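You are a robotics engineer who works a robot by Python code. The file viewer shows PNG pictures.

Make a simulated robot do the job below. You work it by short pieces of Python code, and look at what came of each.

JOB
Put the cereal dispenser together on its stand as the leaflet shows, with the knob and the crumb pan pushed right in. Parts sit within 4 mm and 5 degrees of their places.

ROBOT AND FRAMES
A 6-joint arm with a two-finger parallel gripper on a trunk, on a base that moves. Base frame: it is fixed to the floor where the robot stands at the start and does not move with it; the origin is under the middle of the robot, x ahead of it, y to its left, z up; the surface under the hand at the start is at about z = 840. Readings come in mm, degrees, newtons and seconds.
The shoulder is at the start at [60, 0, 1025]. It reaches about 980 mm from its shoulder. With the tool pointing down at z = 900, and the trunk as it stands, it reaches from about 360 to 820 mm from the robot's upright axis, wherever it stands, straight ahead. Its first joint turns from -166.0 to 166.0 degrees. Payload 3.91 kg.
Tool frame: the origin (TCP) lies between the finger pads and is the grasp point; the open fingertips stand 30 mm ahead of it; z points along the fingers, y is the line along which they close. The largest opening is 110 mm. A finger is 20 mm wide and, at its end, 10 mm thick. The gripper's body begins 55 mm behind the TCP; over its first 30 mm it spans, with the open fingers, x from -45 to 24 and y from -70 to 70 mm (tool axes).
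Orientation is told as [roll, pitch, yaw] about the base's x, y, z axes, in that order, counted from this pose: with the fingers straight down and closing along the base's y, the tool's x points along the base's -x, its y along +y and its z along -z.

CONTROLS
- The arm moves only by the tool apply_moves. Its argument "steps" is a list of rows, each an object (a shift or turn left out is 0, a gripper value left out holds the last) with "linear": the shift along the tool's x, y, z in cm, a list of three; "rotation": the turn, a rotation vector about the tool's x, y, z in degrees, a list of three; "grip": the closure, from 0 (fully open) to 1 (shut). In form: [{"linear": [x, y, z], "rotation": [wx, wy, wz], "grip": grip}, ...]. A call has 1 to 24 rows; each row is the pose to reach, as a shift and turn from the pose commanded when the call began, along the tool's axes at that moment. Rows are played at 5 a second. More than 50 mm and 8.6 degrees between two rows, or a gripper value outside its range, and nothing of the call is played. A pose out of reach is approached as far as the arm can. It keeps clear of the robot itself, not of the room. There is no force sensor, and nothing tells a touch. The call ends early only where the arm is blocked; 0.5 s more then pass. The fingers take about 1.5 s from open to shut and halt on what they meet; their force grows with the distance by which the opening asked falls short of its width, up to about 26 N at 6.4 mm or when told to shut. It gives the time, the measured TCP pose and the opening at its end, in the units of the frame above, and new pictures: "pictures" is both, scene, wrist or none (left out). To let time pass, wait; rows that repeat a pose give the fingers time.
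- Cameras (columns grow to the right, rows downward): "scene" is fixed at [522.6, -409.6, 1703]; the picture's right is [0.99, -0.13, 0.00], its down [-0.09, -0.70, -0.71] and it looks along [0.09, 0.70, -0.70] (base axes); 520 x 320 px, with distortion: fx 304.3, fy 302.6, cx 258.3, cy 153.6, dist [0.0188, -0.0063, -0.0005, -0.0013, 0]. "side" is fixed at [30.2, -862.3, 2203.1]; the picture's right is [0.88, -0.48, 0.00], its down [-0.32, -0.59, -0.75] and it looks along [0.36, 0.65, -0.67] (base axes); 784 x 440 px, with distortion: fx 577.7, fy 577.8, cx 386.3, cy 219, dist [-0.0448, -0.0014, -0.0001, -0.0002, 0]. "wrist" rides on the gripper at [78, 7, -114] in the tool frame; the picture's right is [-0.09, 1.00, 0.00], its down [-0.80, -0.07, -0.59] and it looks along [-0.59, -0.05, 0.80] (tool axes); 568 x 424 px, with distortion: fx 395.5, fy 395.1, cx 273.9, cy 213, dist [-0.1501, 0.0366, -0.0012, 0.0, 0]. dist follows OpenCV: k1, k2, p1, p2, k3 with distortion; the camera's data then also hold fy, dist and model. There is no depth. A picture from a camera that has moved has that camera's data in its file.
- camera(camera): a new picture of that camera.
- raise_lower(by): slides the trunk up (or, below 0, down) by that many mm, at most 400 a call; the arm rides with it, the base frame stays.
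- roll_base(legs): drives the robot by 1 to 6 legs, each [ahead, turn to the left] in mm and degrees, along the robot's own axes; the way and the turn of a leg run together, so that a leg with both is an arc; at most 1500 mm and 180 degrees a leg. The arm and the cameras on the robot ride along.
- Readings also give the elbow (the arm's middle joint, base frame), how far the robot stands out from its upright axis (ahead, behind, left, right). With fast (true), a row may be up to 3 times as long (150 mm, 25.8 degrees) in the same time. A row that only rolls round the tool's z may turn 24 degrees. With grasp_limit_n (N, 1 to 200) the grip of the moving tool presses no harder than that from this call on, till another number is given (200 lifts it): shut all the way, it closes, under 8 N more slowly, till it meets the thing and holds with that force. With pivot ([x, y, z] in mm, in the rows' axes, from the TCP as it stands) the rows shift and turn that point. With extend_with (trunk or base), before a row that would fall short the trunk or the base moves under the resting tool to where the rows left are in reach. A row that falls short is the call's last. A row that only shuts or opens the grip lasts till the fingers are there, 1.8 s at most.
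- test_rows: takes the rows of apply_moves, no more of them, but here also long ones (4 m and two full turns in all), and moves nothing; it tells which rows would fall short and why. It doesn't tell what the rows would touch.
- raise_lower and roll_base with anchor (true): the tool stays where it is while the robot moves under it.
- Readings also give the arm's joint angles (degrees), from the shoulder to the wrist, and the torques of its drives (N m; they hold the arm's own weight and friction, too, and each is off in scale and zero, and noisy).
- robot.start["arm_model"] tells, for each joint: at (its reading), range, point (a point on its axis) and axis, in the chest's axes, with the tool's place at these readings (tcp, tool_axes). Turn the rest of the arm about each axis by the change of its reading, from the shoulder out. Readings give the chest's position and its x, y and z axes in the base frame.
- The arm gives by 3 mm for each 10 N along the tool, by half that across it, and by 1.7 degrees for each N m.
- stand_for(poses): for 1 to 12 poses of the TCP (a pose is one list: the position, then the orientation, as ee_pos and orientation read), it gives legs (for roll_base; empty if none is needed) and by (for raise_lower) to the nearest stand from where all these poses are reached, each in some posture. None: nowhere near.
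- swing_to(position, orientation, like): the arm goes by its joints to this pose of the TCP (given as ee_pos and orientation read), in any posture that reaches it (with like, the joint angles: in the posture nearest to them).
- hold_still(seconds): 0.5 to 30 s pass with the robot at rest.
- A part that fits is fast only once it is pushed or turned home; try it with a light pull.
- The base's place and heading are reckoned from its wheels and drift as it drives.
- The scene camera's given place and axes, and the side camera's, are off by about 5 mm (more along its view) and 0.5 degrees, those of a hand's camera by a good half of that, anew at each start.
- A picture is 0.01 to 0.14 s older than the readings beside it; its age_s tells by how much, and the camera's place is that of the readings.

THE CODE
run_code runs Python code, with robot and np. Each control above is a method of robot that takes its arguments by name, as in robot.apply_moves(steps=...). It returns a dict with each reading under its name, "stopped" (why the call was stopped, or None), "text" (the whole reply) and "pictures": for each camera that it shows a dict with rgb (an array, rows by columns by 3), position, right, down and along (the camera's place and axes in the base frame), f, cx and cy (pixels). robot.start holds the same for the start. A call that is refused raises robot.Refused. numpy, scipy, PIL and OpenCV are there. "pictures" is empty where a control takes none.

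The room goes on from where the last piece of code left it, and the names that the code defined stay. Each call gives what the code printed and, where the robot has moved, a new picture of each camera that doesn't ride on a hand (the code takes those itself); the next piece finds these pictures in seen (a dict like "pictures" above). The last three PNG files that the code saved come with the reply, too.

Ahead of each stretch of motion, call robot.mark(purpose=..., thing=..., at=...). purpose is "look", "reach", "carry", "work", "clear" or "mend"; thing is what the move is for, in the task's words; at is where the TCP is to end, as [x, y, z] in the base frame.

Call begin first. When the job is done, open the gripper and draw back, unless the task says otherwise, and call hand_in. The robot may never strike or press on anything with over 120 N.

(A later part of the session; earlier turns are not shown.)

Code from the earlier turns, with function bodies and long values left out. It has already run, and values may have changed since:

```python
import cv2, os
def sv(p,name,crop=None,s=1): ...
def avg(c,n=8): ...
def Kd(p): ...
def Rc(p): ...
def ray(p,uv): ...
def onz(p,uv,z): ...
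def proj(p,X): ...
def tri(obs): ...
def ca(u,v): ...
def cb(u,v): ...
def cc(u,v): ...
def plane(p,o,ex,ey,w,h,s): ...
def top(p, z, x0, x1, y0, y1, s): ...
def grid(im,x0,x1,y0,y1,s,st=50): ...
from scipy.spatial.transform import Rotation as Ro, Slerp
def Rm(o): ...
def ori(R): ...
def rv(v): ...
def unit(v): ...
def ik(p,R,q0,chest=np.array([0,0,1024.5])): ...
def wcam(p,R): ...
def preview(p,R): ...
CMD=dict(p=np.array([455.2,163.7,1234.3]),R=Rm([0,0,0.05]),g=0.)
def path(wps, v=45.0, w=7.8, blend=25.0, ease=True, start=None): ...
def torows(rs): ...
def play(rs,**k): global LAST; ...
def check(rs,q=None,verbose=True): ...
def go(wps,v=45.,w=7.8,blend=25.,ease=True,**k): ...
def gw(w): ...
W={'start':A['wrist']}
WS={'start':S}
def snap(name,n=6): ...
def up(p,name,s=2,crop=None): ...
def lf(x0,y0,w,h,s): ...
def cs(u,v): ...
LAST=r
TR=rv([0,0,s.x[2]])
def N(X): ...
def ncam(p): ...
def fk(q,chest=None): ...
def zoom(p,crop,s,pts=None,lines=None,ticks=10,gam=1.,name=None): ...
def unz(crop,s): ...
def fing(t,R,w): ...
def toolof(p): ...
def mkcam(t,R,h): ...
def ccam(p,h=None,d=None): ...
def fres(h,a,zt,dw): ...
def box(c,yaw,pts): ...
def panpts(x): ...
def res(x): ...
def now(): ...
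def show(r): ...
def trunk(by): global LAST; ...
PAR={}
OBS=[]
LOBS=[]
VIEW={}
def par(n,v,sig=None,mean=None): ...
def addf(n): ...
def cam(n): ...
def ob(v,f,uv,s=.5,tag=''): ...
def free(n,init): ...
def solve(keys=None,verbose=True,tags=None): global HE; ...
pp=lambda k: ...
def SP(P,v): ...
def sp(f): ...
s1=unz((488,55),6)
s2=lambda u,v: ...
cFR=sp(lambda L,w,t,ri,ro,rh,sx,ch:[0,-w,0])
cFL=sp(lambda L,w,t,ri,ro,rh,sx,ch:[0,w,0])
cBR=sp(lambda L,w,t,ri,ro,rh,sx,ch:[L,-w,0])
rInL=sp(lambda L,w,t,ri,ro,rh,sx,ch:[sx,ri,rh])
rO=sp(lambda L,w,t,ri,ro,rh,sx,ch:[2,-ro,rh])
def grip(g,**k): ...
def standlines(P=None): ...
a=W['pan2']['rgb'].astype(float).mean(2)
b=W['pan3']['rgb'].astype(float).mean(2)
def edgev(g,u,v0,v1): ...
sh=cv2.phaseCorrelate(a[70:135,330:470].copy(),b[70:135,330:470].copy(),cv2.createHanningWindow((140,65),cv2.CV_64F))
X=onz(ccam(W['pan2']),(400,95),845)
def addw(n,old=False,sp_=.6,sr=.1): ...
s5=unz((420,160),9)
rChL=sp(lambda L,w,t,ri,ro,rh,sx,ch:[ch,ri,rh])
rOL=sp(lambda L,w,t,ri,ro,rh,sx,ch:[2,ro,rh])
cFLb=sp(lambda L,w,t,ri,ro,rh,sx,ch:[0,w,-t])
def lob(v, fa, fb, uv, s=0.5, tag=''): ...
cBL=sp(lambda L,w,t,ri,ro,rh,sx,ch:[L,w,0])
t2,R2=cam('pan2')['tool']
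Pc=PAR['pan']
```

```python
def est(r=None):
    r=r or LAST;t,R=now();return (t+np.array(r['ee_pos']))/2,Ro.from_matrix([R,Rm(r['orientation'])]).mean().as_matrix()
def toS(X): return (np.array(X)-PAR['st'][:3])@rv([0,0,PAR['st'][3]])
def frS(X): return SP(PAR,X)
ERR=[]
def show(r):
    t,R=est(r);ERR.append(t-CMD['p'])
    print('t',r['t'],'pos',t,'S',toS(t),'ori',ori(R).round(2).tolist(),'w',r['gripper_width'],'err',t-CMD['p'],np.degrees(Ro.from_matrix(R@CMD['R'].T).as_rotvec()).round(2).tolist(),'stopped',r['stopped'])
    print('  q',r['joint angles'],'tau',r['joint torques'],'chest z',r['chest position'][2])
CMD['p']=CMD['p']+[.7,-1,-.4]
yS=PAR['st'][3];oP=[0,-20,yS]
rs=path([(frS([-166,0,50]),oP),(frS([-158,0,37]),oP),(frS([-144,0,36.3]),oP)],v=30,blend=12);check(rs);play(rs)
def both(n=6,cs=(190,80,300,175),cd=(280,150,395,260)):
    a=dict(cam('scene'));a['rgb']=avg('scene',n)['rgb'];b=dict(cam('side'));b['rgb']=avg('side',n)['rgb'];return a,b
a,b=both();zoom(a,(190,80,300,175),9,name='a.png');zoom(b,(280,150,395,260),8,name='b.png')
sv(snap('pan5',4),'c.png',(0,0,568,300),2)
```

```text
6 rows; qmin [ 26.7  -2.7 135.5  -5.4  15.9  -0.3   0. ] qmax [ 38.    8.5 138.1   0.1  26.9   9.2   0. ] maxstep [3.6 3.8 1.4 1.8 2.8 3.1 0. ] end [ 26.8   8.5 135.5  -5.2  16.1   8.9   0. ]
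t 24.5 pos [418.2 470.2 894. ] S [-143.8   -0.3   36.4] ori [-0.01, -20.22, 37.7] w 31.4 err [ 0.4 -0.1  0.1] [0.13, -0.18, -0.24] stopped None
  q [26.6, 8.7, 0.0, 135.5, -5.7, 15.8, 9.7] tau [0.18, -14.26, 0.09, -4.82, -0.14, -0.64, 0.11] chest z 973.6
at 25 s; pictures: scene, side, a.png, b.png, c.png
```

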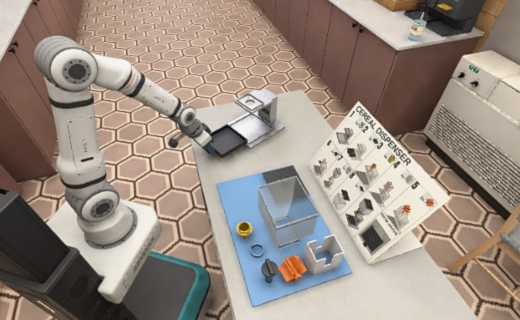

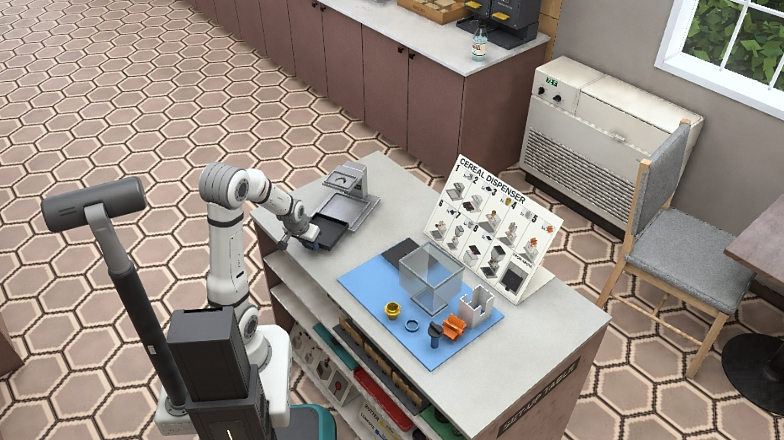

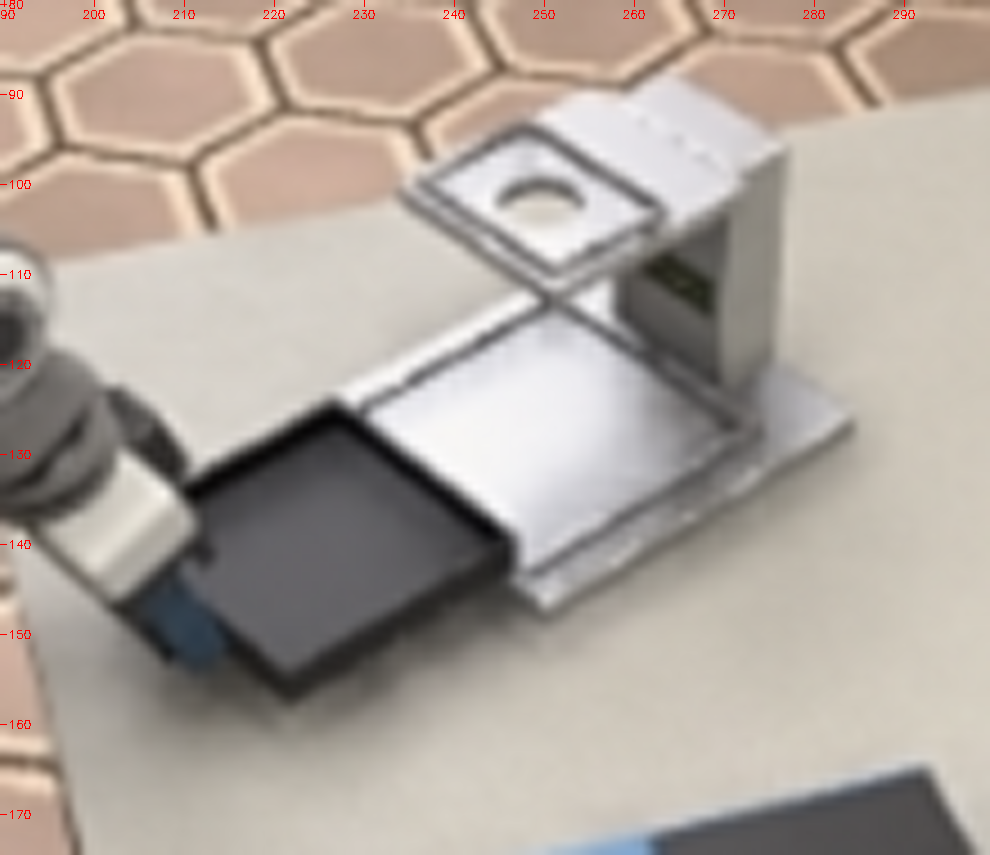

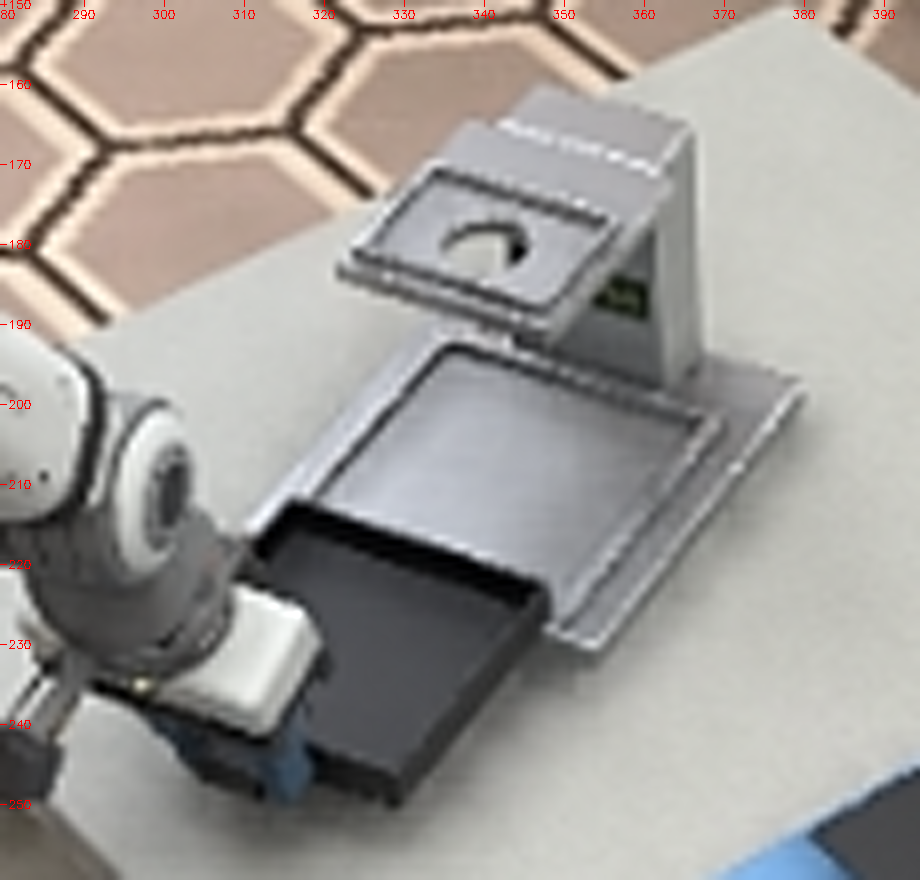

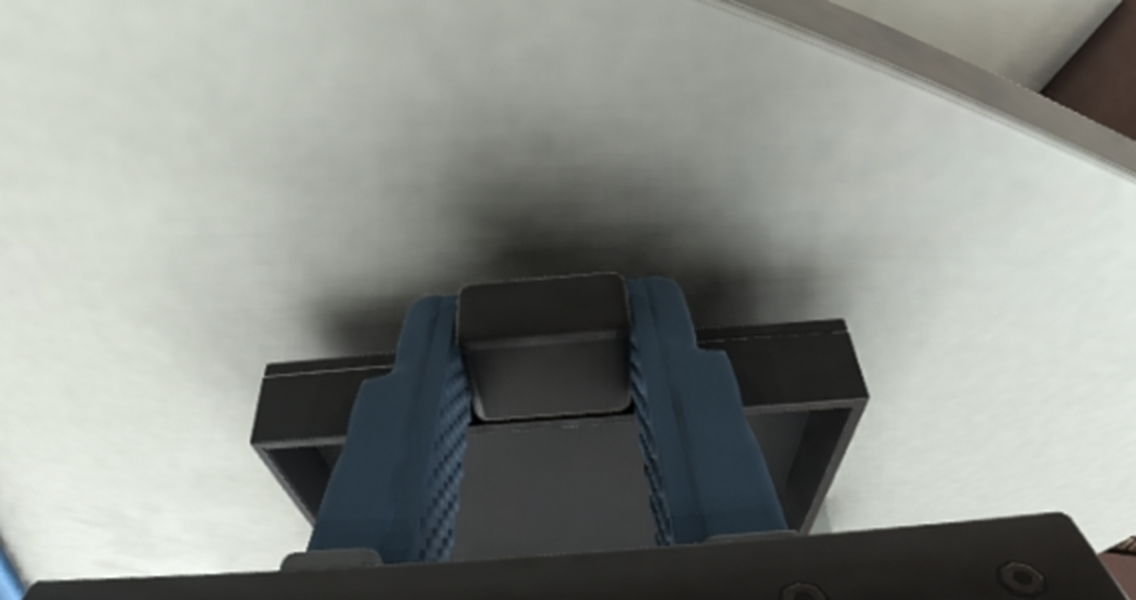

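```python
t,R=est()
x=PAR['pan'].copy();x[3]=ori(R)[2];x[:3]=t+rv([0,0,x[3]])@[85.8,0,-34.1]
P_=panpts(x);pl=[[P_[k] for k in ['FR','FL','BL','BR','FR']],[P_['FRb'],P_['BR']-[0,0,20.8],P_['BR']]]
zoom(a,(205,100,290,165),12,lines=pl+standlines(),name='a.png');zoom(b,(300,185,385,255),12,lines=pl+standlines(),name='b.png');
```

```text
at 25 s; pictures: a.png, b.png
```

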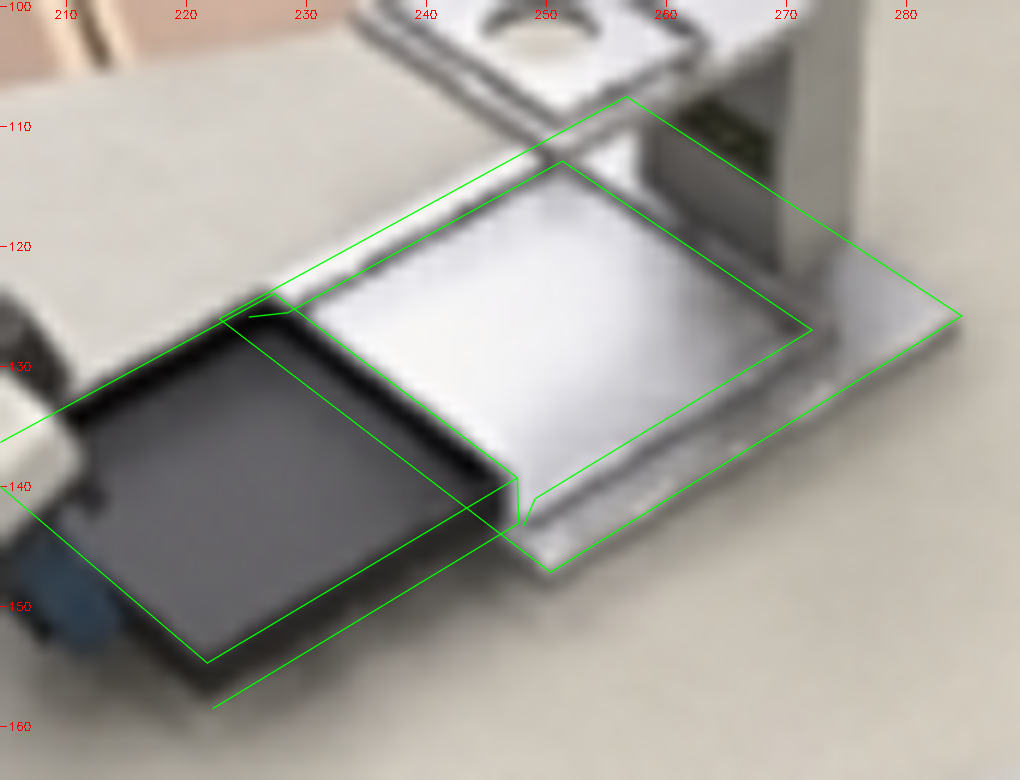

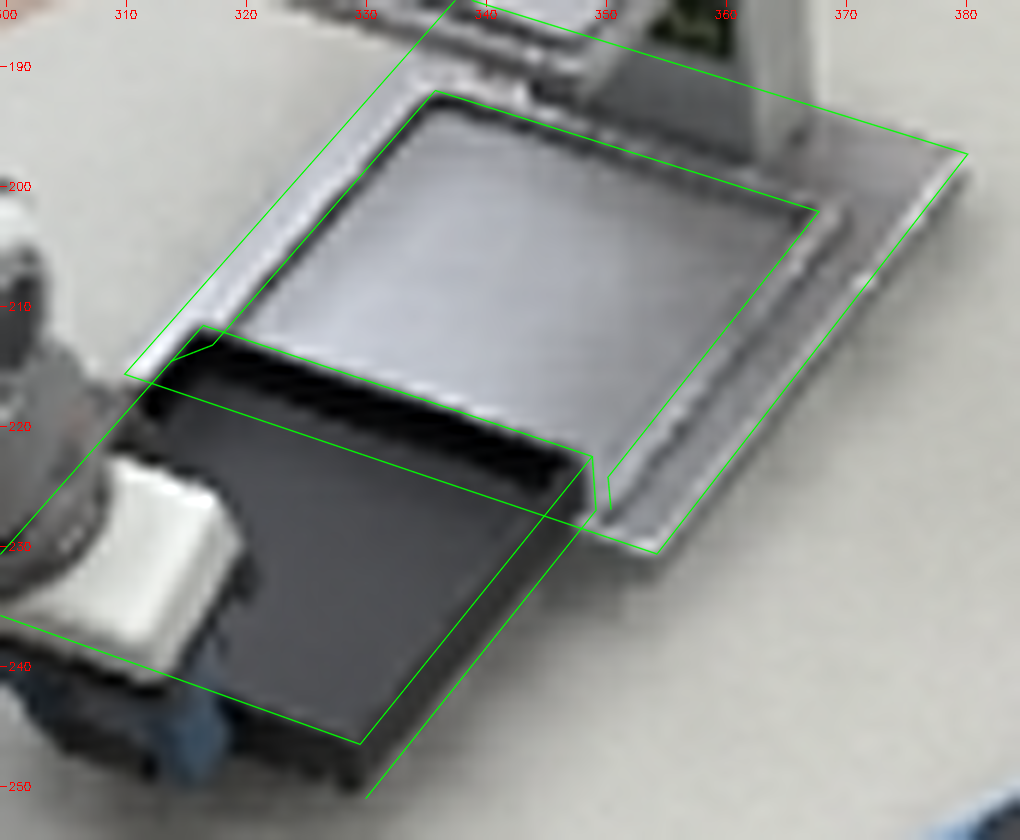

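```python
robot.mark(purpose='work',thing='crumb pan',at=frS([-6,0,34]).tolist())
rs=path([(frS([-125,-.5,35.8]),oP),(frS([-30,-.5,35.3]),oP)],v=16,blend=0);play(rs)
p=snap('pan6',8);addw('pan6')
zoom(cam('pan6'),(40,100,520,300),2,gam=.7,ticks=20,lines=standlines(),name='a.png')
sv(np.hstack([zoom(p,(60,170,180,290),5,gam=.7),zoom(p,(380,150,500,270),5,gam=.7)]),'b.png')
a,b=both();zoom(a,(205,80,300,165),10,lines=standlines(),name='c.png');
```

```text
t 26.8 pos [507.3 539.5 892.5] S [-30.8  -0.4  34.9] ori [-0.11, -20.06, 37.89] w 31.4 err [-0.7 -0.4 -0.4] [-0.04, -0.11, -0.09] stopped None
  q [27.6, 21.3, 0.0, 116.3, -3.2, 22.4, 6.1] tau [-0.97, -20.08, 0.2, -5.57, 0.14, -0.48, 0.01] chest z 973.5
at 27 s; pictures: scene, side, a.png, b.png, c.png
```

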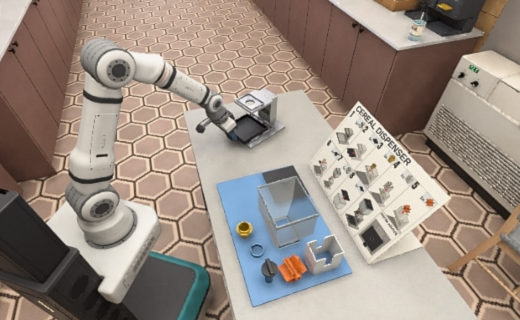

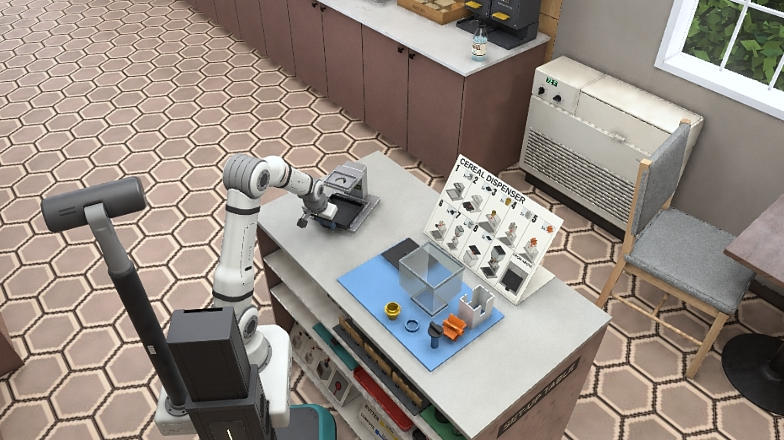

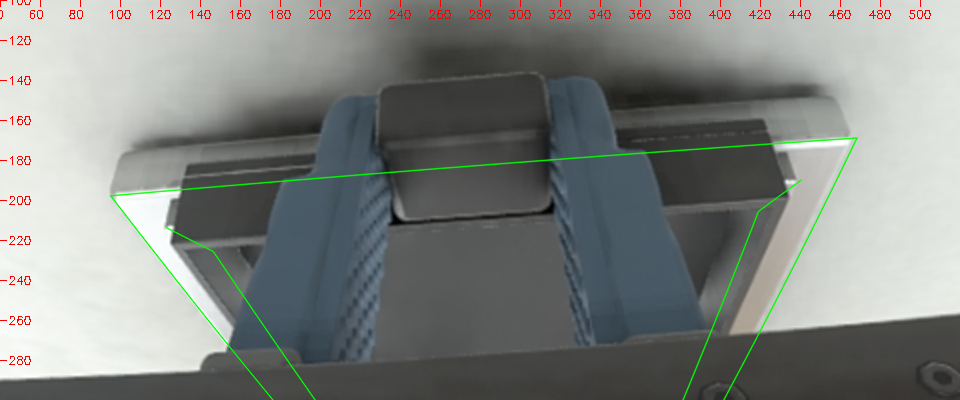

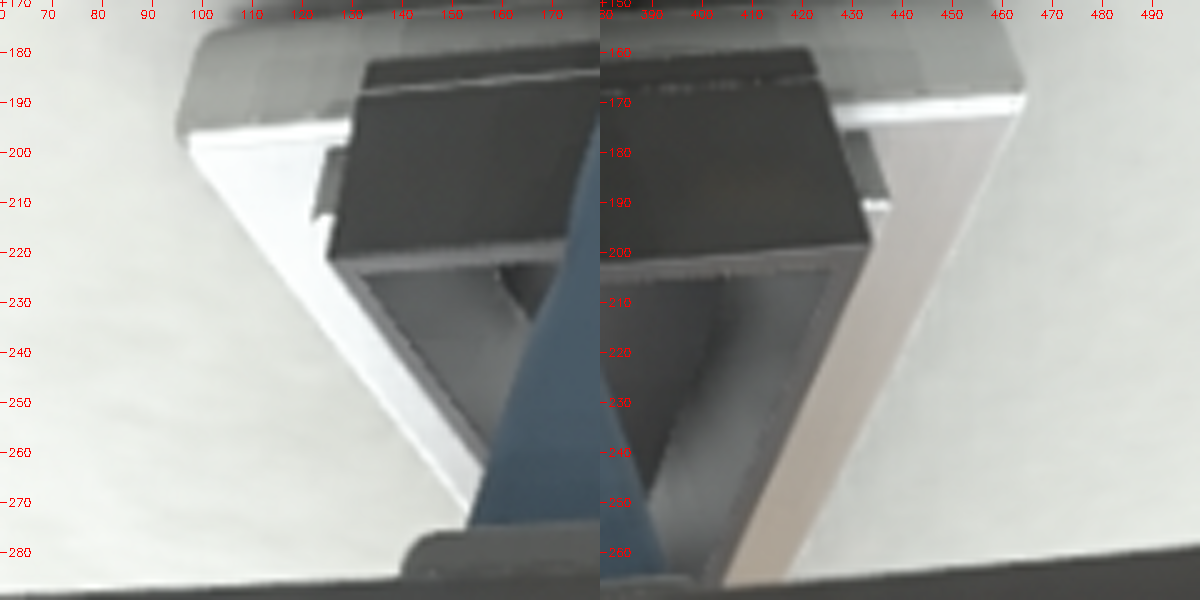

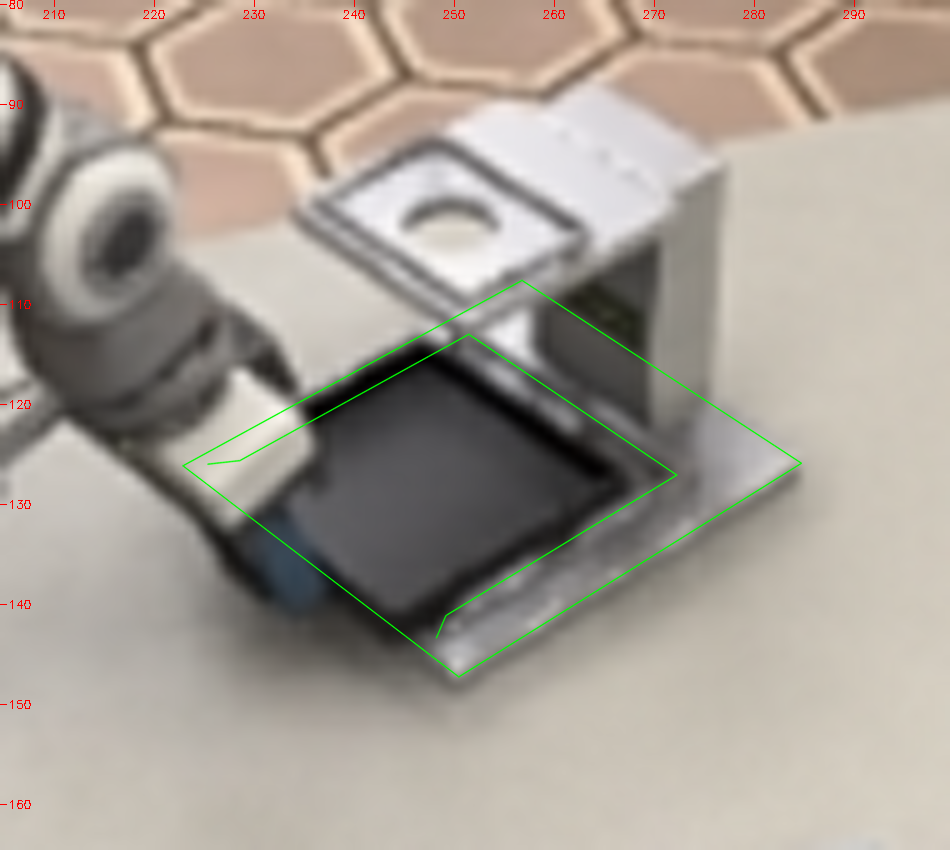

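```python
sL=unz((60,170),5);sR=lambda u,v:unz((380,150),5)(u-600,v)
rOR=rO
for v,f,uv,s_,t in [('pan6',cFR,sL(175,137),.8,'FR'),('pan6',cFL,sR(1028,94),.8,'FL'),('pan6',rO,sL(312,218),.7,'rO'),('pan6',rOL,sR(891,204),.7,'rOL')]: ob(v,f,uv,s_,'st:'+t)
lob('pan6',cFR,cBR,[sL(466,520)],.6,'st:l');lob('pan6',cFL,cBL,[sR(790,578)],.6,'st:l')
solve()
print('TCP in S',toS(cam('pan6')['tool'][0]),'pan rel',rv([0,0,-13.7])@(PAR['pan'][:3]-cam('pan2')['tool'][0]))
```

```text
he [1.27, 0.02, 3.52, 0.07, -0.01, -0.27] +- [0.7, 0.4, 1.4, 0.1, 0.1, 0.1]
fin [9.57, 29.76, 1.56] +- [0.2, 1.0, 0.8]
old [-0.19, 0.86, -0.2] +- [0.9, 0.8, 0.1]
v_start [-0.13, 0.1, 0.04, 0.01, 0.0, -0.03] +- 
v_leaf [0.1, 0.03, 0.08, 0.01, -0.02, -0.0] +- 
v_leaf2 [0.02, -0.07, -0.05, -0.02, -0.0, -0.0] +- 
v_pan1 [-0.29, -0.15, 0.28, 0.04, -0.03, -0.04] +- 
v_pan2 [0.75, -0.13, -0.24, -0.01, -0.01, -0.0] +- 
v_scene [1.52, 4.76, -4.44, -0.35, -0.16, 0.02] +- 
v_side [-1.38, 3.56, -0.33, 0.08, 0.51, 0.18] +- 
pan [563.63, 271.41, 848.08, 13.44, 64.54, 64.66, 20.84, 25.72, 15.44, 19.21] +- [1.3, 0.5, 1.4, 0.1, 0.3, 0.2, 0.3, 0.6, 0.2, 1.0]
st [531.9, 558.73, 857.3, 37.79] +- [1.2, 1.0, 1.4, 0.2]
sb [196.79, 88.63, 13.54, 65.78, 73.13, 9.47, 143.48, 13.44] +- [1.3, 0.5, 0.9, 0.5, 0.5, 0.3, 1.1, 0.8]
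v_pan4 [-0.07, -0.06, -0.14, -0.01, 0.02, -0.0] +- 
v_pan6 [-0.29, 0.2, 0.08, 0.0, 0.03, 0.04] +- 
  big pan1 pan:BR [-1.3  0.6]
rms 0.51
TCP in S [-31.3   0.2  35.3] pan rel [ 85.8   0.4 -34.1]
at 27 s; pictures: none, as the robot has not moved
```

```python
eS=rv([0,0,PAR['st'][3]])[:,0]
p0=CMD['p'].copy()
play([(p0+eS*d+[0,0,dz],CMD['R'],1.) for d,dz in [(7,-.2),(15,-.5),(21,-.8),(24.5,-1),(27,-1)]])
p=snap('pan7',8);addw('pan7')
zoom(cam('pan7'),(40,90,520,290),2,gam=.7,ticks=20,lines=standlines(),name='a.png')
sv(np.hstack([zoom(p,(60,130,180,250),5,gam=.7),zoom(p,(380,110,500,230),5,gam=.7)]),'b.png')
a,b=both();zoom(a,(205,80,300,165),10,lines=standlines(),name='c.png');
```

```text
t 28.2 pos [527.1 555.6 892.4] S [-5.7  0.4 35.1] ori [-0.09, -20.1, 37.88] w 31.4 err [-2.3 -1.   0.4] [-0.01, -0.13, -0.09] stopped None
  q [27.8, 24.3, 0.0, 111.4, -2.8, 24.2, 5.6] tau [0.44, -19.97, 0.07, -6.87, -0.21, -0.99, 0.02] chest z 973.6
at 28 s; pictures: scene, side, a.png, b.png, c.png
```

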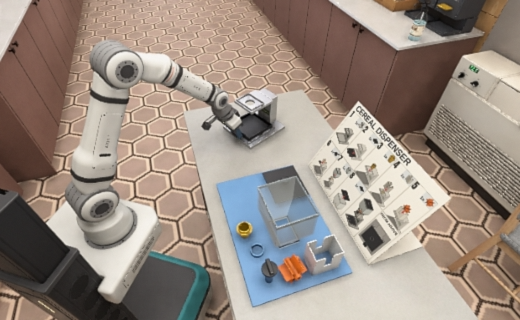

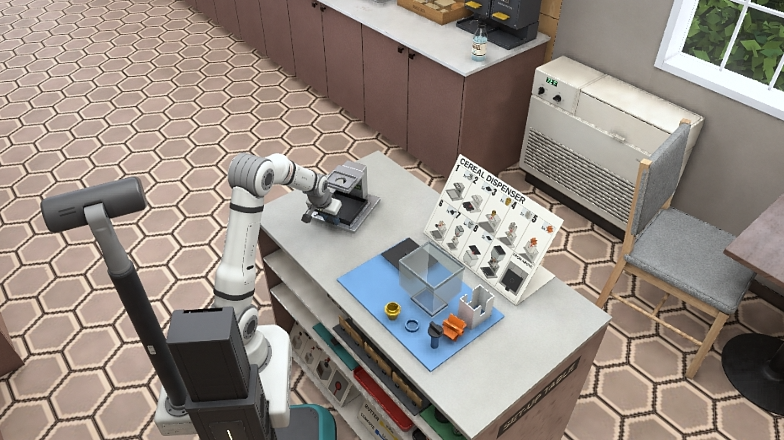

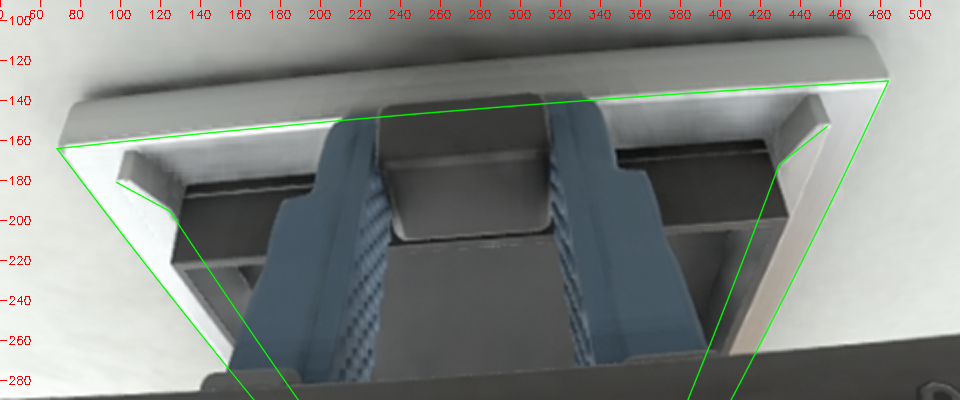

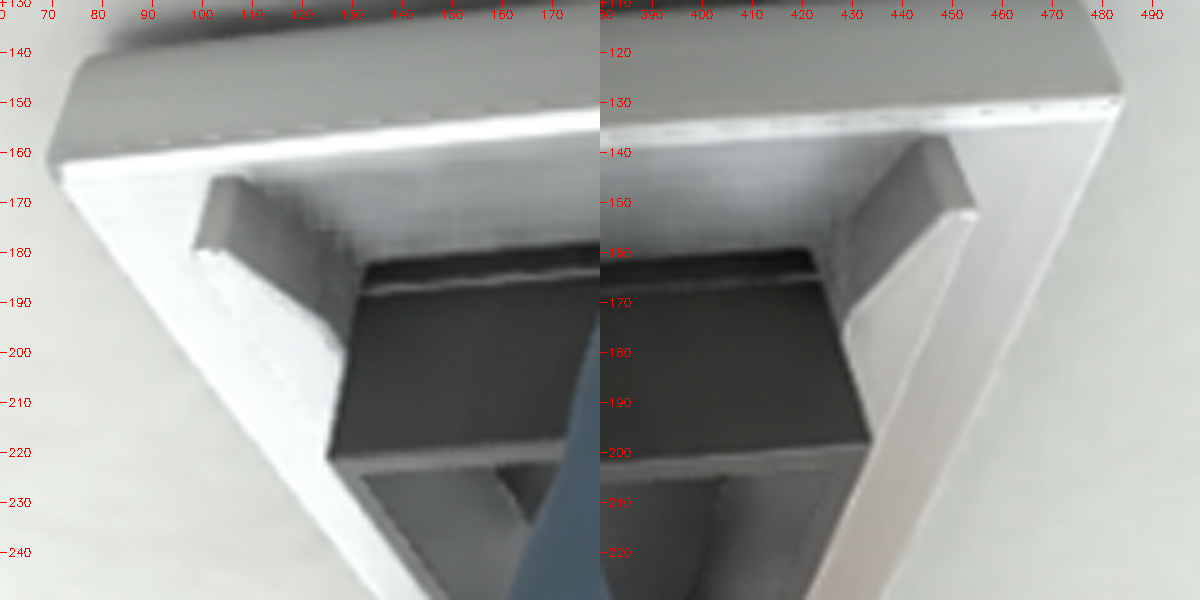

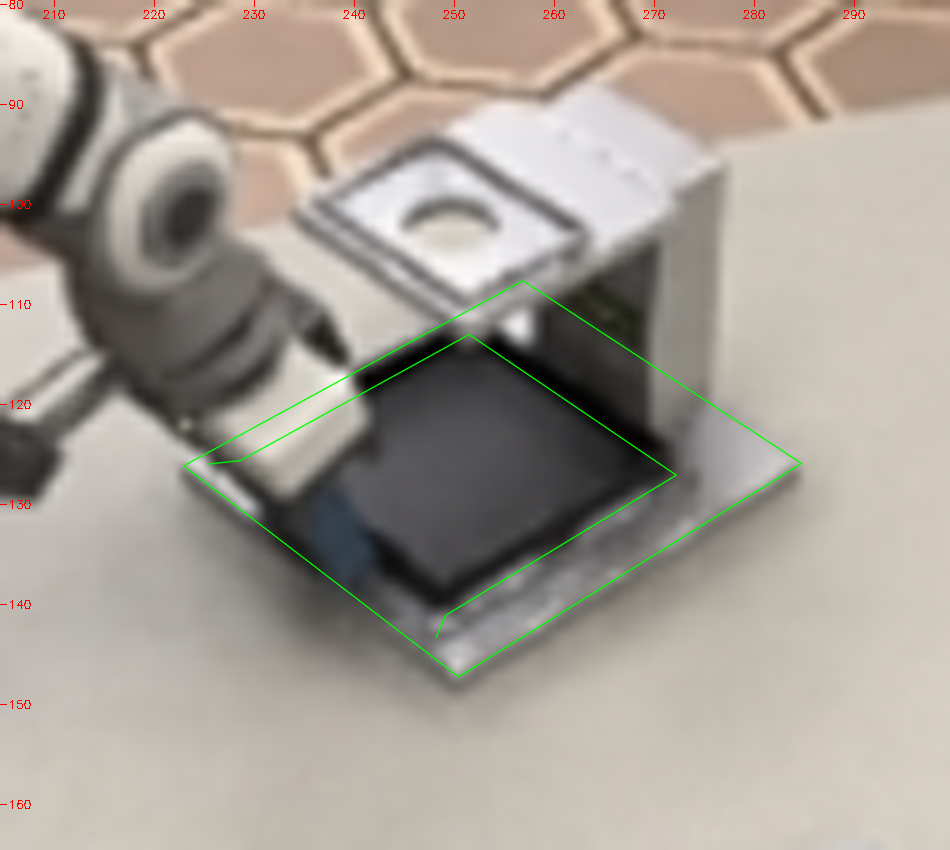

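```python
play([(CMD['p']+eS*2,CMD['R'],1.)])
p=snap('pan8',8)
sv(np.hstack([zoom(p,(60,130,180,250),5,gam=.7),zoom(p,(380,110,500,230),5,gam=.7)]),'b.png')
```

```text
t 28.8 pos [526.8 555.9 892.9] S [-5.7  0.9 35.6] ori [-0.03, -19.94, 37.79] w 31.4 err [-4.1 -1.9  1. ] [-0.06, 0.03, -0.16] stopped None
  q [27.9, 24.4, 0.0, 111.2, -2.7, 24.5, 5.4] tau [1.9, -20.88, 0.35, -8.55, -0.26, -1.87, 0.04] chest z 975.1
at 29 s; pictures: scene, side, b.png
```

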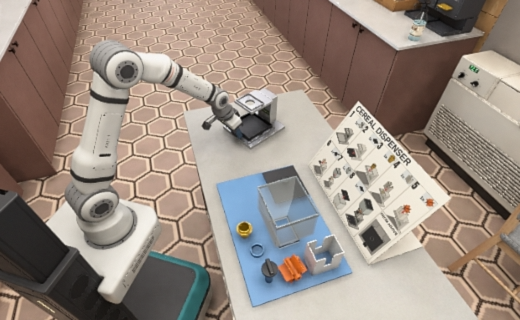

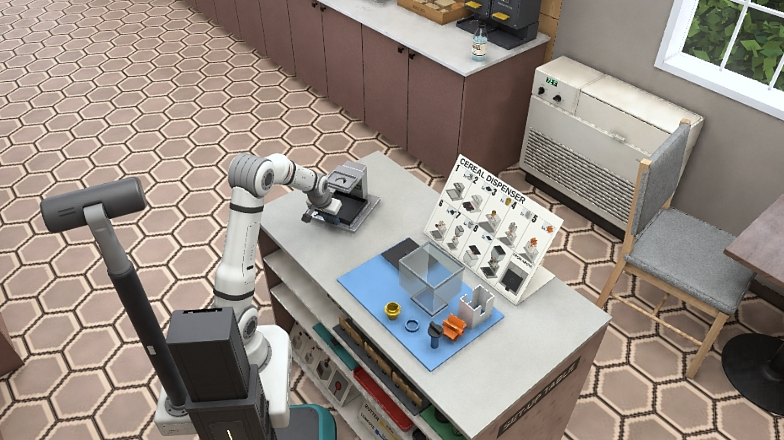

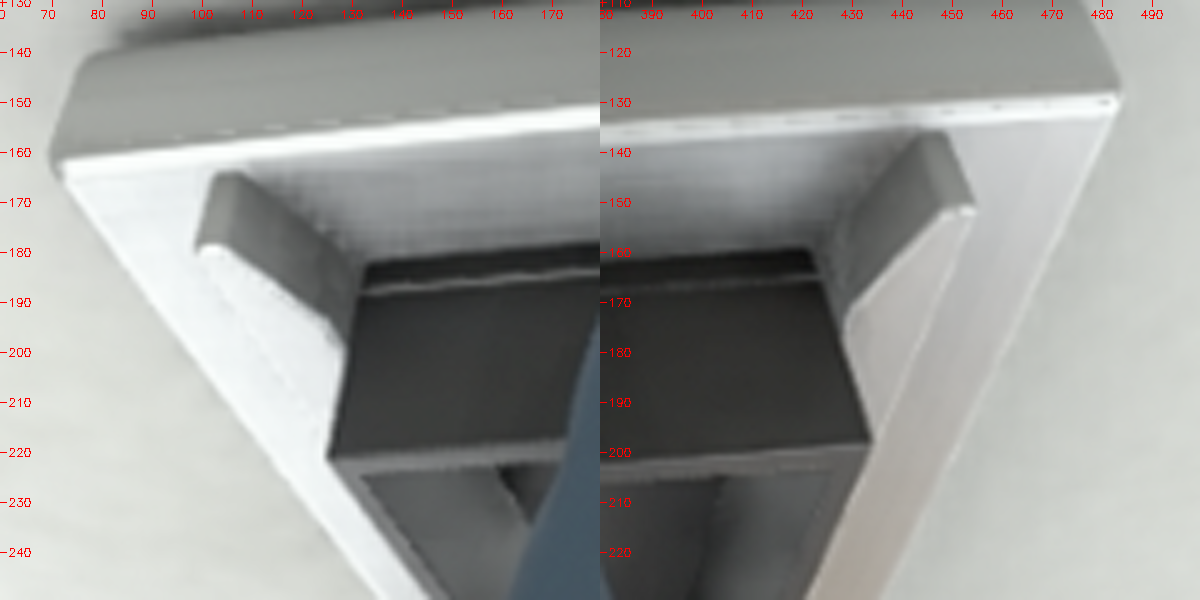

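```python
sL=unz((60,130),5);sR=lambda u,v:unz((380,110),5)(u-600,v)
for v,f,uv,s_,t in [('pan7',cFR,sL(47,163),1,'FR'),('pan7',cFL,sR(1125,97),1,'FL'),('pan7',rO,sL(192,250),.7,'rO'),('pan7',rOL,sR(978,213),.7,'rOL')]: ob(v,f,uv,s_,'st:'+t)
i1=zoom(cam('start'),(150,70,250,150),6,gam=.8);i2=zoom(cam('pan1'),(0,100,75,220),4,gam=.8)
sv(np.hstack([i1,i2]),'a.png')
a,b=both(12)
sv(np.hstack([zoom(a,(230,215,270,260),13),zoom(b,(378,295,423,340),13)]),'b.png')
```

```text
at 29 s; pictures: a.png, b.png
```

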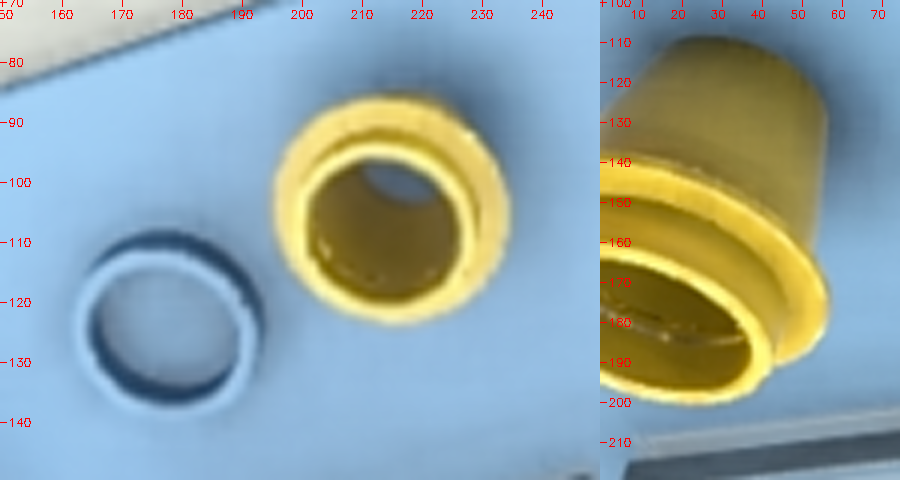

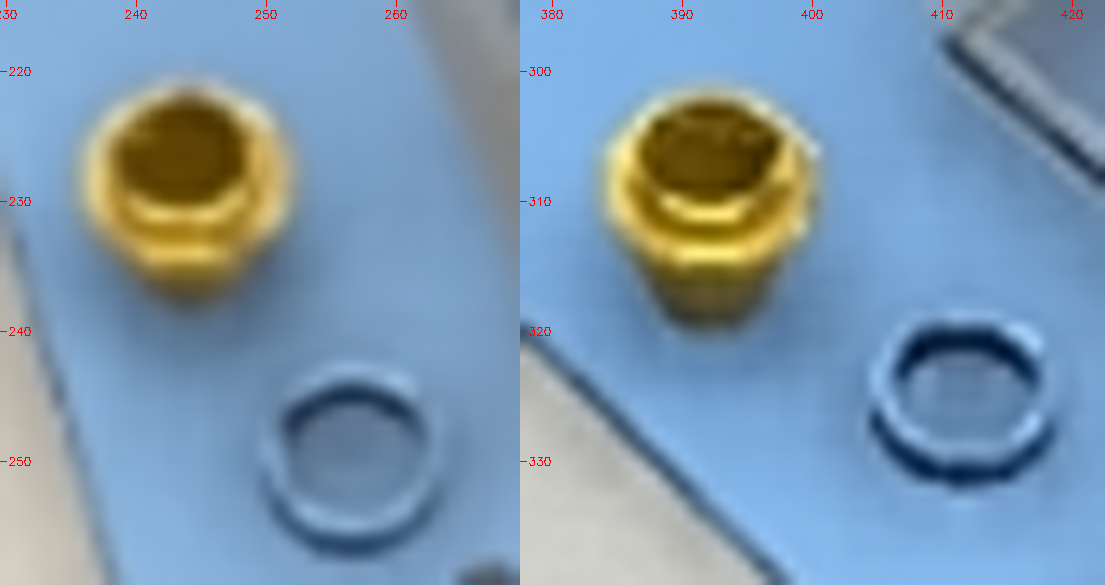

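```python
def cob(v,f,uv,s=.5,tag='',rng=(0,360)):
    # picked pixels lie on the curve f(P,t)
    c=cam(v);ts=np.linspace(*rng,721);q=proj(c,f(PAR,ts));uv=np.array(uv,float).reshape(-1,2)
    i=np.clip(np.linalg.norm(q[None]-uv[:,None],axis=2).argmin(1),1,719);d=q[i+1]-q[i-1];nn=np.c_[-d[:,1],d[:,0]]/np.linalg.norm(d,axis=1)[:,None];tt=ts[i]
    LOBS.append((v,lambda P:f(P,tt),(uv,nn),s,tag))
def circ(c,r,t): t=np.radians(t);return np.array(c)+r*np.c_[np.cos(t),np.sin(t),0*t]
def drop(tag):
    OBS[:]=[o for o in OBS if not o[4].startswith(tag)];LOBS[:]=[o for o in LOBS if not o[4].startswith(tag)]
print(tri([(cam('start'),unz((150,70),6)(384,232)),(cam('scene'),unz((230,215),13)(184,152)),(cam('side'),unz((378,295),13)(188,148))]))
par('sp',[568,104,900,18,15,890,23,14])
spT=lambda P,t:circ(P['sp'][:3],P['sp'][3],t);spI=lambda P,t:circ(P['sp'][:3],P['sp'][4],t)
spF=lambda P,t:circ(np.r_[P['sp'][:2],P['sp'][5]],P['sp'][6],t);spB=lambda P,t:circ(np.r_[P['sp'][:2],P['pan'][2]],P['sp'][7],t)
u1=unz((150,70),6);u2=lambda u,v:unz((0,100),4)(u-600,v)
def spobs():
    drop('sp:')
    cob('start',spF,[u1(*x) for x in [(274,205),(510,215),(380,96)]],.5,'sp:F');cob('start',spT,[u1(*x) for x in [(293,232),(476,240),(378,142),(392,324)]],.5,'sp:T');cob('start',spI,[u1(*x) for x in [(308,232),(460,238),(378,157),(388,308)]],.5,'sp:I')
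    cob('pan1',spF,[u2(829,305),u2(680,165),u2(780,367)],.7,'sp:F');cob('pan1',spT,[u2(773,355),u2(700,404),u2(650,252)],.7,'sp:T');cob('pan1',spI,[u2(753,355),u2(700,389),u2(650,268)],.7,'sp:I');cob('pan1',spB,[u2(715,36),u2(815,85)],.7,'sp:B')
    ob('scene',lambda P:P['sp'][:3],unz((230,215),13)(184,152),.5,'sp:c');ob('side',lambda P:P['sp'][:3],unz((378,295),13)(188,148),.5,'sp:c')
for i in range(3): spobs();solve(['sp'],verbose=i==2,tags=['sp'])
solve()
```

```text
(array([541.8, 107.7, 895.8]), [array([-0.1, -0.3]), array([ 0. , -0.1]), array([0.1, 0.1])])
sp [542.68, 107.52, 894.71, 18.65, 15.45, 883.71, 24.22, 13.58] +- [0.4, 0.3, 0.4, 0.3, 0.2, 0.6, 0.3, 0.5]
rms 0.8
he [1.14, -0.02, 3.41, 0.01, -0.02, -0.26] +- [0.7, 0.4, 1.4, 0.1, 0.1, 0.1]
fin [9.56, 29.77, 1.59] +- [0.2, 1.0, 0.8]
old [-0.2, 0.78, -0.22] +- [0.9, 0.8, 0.1]
v_start [-0.13, 0.07, -0.01, 0.01, 0.0, -0.05] +- 
v_leaf [0.1, 0.05, 0.08, 0.01, -0.02, 0.0] +- 
v_leaf2 [0.03, -0.1, -0.06, -0.02, -0.0, -0.01] +- 
v_pan1 [-0.27, -0.11, 0.29, 0.03, -0.03, -0.03] +- 
v_pan2 [0.66, -0.12, -0.19, -0.01, -0.01, -0.0] +- 
v_scene [2.31, 4.64, -4.35, -0.36, -0.12, 0.04] +- 
v_side [-0.73, 2.7, -0.18, 0.09, 0.53, 0.2] +- 
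pan [563.18, 271.36, 848.32, 13.45, 64.41, 64.58, 20.8, 25.87, 15.39, 19.54] +- [1.2, 0.5, 1.4, 0.1, 0.3, 0.2, 0.3, 0.6, 0.2, 1.0]
st [531.69, 558.85, 857.07, 37.76] +- [1.2, 0.9, 1.4, 0.2]
sb [196.71, 88.66, 13.51, 65.81, 73.26, 9.59, 143.21, 13.35] +- [1.3, 0.5, 0.9, 0.5, 0.4, 0.3, 1.1, 0.8]
v_pan4 [-0.14, -0.0, -0.11, -0.0, 0.02, 0.0] +- 
v_pan6 [-0.53, 0.23, 0.01, 0.01, 0.04, 0.04] +- 
v_pan7 [0.31, -0.09, 0.03, -0.02, -0.02, 0.01] +- 
sp [542.36, 107.61, 894.9, 18.68, 15.49, 883.95, 24.26, 13.57] +- [1.2, 0.6, 1.4, 0.3, 0.2, 1.4, 0.3, 0.7]
  big pan1 pan:BR [-1.4  0.6]
rms 0.53
at 29 s; pictures: none, as the robot has not moved
```

```python
HT={}
for k,a_,b_,c_ in [('FL',(309,468),(438,522),(508,390)),('FR',(387,632),(575,635),(265,462)),('BR',(554,578),(699,550),None),('BL',(468,424),(559,445),None)]:
    o=[(cam('scene'),ca(*a_)),(cam('side'),cb(*b_))]+([(cam('start'),cc(*c_))] if c_ else [])
    HT[k],e=tri(o);print('hopper',k,HT[k],e)
za9=unz((375,275),9);zb9=unz((228,212),9)
HO={}
for k,a_,b_ in [('FL',(712,272),(765,212)),('FR',(796,447),(893,323)),('BR',(1048,358),(1076,190)),('BL',(951,203),(945,85)),('FRb',(762,568),(868,490)),('slotR',(897,478),(968,352)),('slotL',(818,318),(852,247))]:
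    HO[k],e=tri([(cam('scene'),zb9(*a_)),(cam('side'),za9(*b_))]);print('housing',k,HO[k],e)
for k,a_,b_ in [('ridgeL',(353,425),(514,421)),('ridgeR',(400,545),(590,492)),('disc',(375,512),(543,505)),('hubR',(634,585),(787,520))]:
    print(k,*tri([(cam('scene'),zb9(*a_)),(cam('side'),za9(*b_))]))
M=rv([0,0,13.45])
for k in HT: print(k,(HT[k]-PAR['sp'][:3])@M)
```

```text
hopper FL [ 586.7  156.7 1019.6] [array([ 0.4, -0. ]), array([-0.6,  0.2]), array([-0.4,  0.5])]
hopper FR [ 624.6   21.7 1018.6] [array([ 0.2, -0.2]), array([ 0.1, -0.1]), array([-0.5, -1. ])]
hopper BR [ 736.8   47.3 1025.1] [array([0.1, 0.2]), array([-0.2, -0.1])]
hopper BL [ 706.1  191.5 1015.2] [array([0. , 0.1]), array([-0.1, -0.1])]
housing FL [711.4  18.6 936.2] [array([0.2, 0.3]), array([-0.2, -0.2])]
housing FR [725.2 -36.5 933.6] [array([0. , 0.1]), array([-0.1, -0. ])]
housing BR [807.1 -14.8 931.7] [array([0.2, 0.2]), array([-0.2, -0.1])]
housing BL [787.2  32.2 944. ] [array([0., 0.]), array([-0., -0.])]
housing FRb [726.8 -34.6 845.9] [array([-0.,  0.]), array([0., 0.])]
housing slotR [764.9 -27.  886.5] [array([-0., -0.]), array([0., 0.])]
housing slotL [751.6  23.7 891.9] [array([0.1, 0.2]), array([-0.2, -0.1])]
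ridgeL [596.7 -24.3 944.2] [array([0. , 0.1]), array([-0.1, -0. ])]
ridgeR [605.6 -57.9 941.9] [array([-0.3, -0.5]), array([0.4, 0.3])]
disc [602.5 -35.9 912.4] [array([-0.1, -0.1]), array([0.1, 0.1])]
hubR [681.1 -51.6 878.8] [array([0.4, 0.6]), array([-0.5, -0.3])]
FL [ 54.5  37.5 124.7]
FR [  60.  -102.7  123.7]
BR [ 175.1 -103.9  130.2]
BL [178.8  43.5 120.3]
at 29 s; pictures: none, as the robot has not moved
```

```python
robot.mark(purpose='clear',thing='crumb pan',at=frS([-40,0,75]).tolist())
p0=CMD['p'].copy();Rp=CMD['R']
play([(p0-eS*3,Rp,1.),(p0-eS*3,Rp,gw(50))])
oSp=[0,-10,13.5];Rsp=Rm(oSp);tipSp=np.r_[PAR['sp'][:2],PAR['sp'][5]+3.2];gSp=tipSp-30*Rsp[:,2]
robot.mark(purpose='reach',thing='spout',at=gSp.tolist())
rs=path([(p0-eS*25+[0,0,35],Rp,gw(55)),([470,400,975],[0,-16,28],gw(60)),([495,170,1000],[0,-11,16],gw(60)),(gSp-62*Rsp[:,2],oSp,gw(60))],blend=45);check(rs);play(rs)
p=snap('sp1',8);addw('sp1')
def splines(P=None):
    P=P or PAR;t=np.linspace(0,360,25);return [f(P,t) for f in (spT,spI,spF,spB)]
zoom(cam('sp1'),(0,0,568,300),2,lines=splines(),ticks=50,name='a.png')
a,b=both();zoom(a,(205,80,300,165),10,lines=standlines(),name='c.png');zoom(cam('sp1'),(200,50,350,190),7,name='b.png');
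```

```text
t 29.6 pos [529.2 555.  892.5] S [-4.3 -1.5 35.4] ori [-0.1, -19.87, 37.8] w 50.4 err [ 0.6 -0.9  0.6] [-0.15, 0.05, -0.17] stopped None
  q [27.9, 24.4, 0.0, 111.2, -2.7, 24.7, 5.5] tau [-0.39, -19.8, 0.04, -5.9, 0.06, -0.55, 0.05] chest z 973.6
13 rows; qmin [ 28.1  -3.2 113.   -2.3  25.8 -32.5   0. ] qmax [ 83.6  21.3 129.2   6.7  45.7   5.    0. ] maxstep [6.8 5.3 4.  1.6 2.5 5.4 0. ] end [ 83.6   5.7 120.6   6.7  45.1 -32.5   0. ]
t 32.6 pos [527.  104.7 976.8] S [-281.8 -356.2  119.7] ori [0.1, -10.12, 13.51] w 59.7 err [ 0.2  0.8 -1. ] [0.13, -0.09, 0.03] stopped None
  q [83.3, 5.8, 0.0, 120.7, 6.8, 44.8, -32.5] tau [-0.63, -13.05, 0.15, -5.93, 0.03, -0.16, 0.1] chest z 973.7
at 33 s; pictures: scene, side, a.png, c.png, b.png
```

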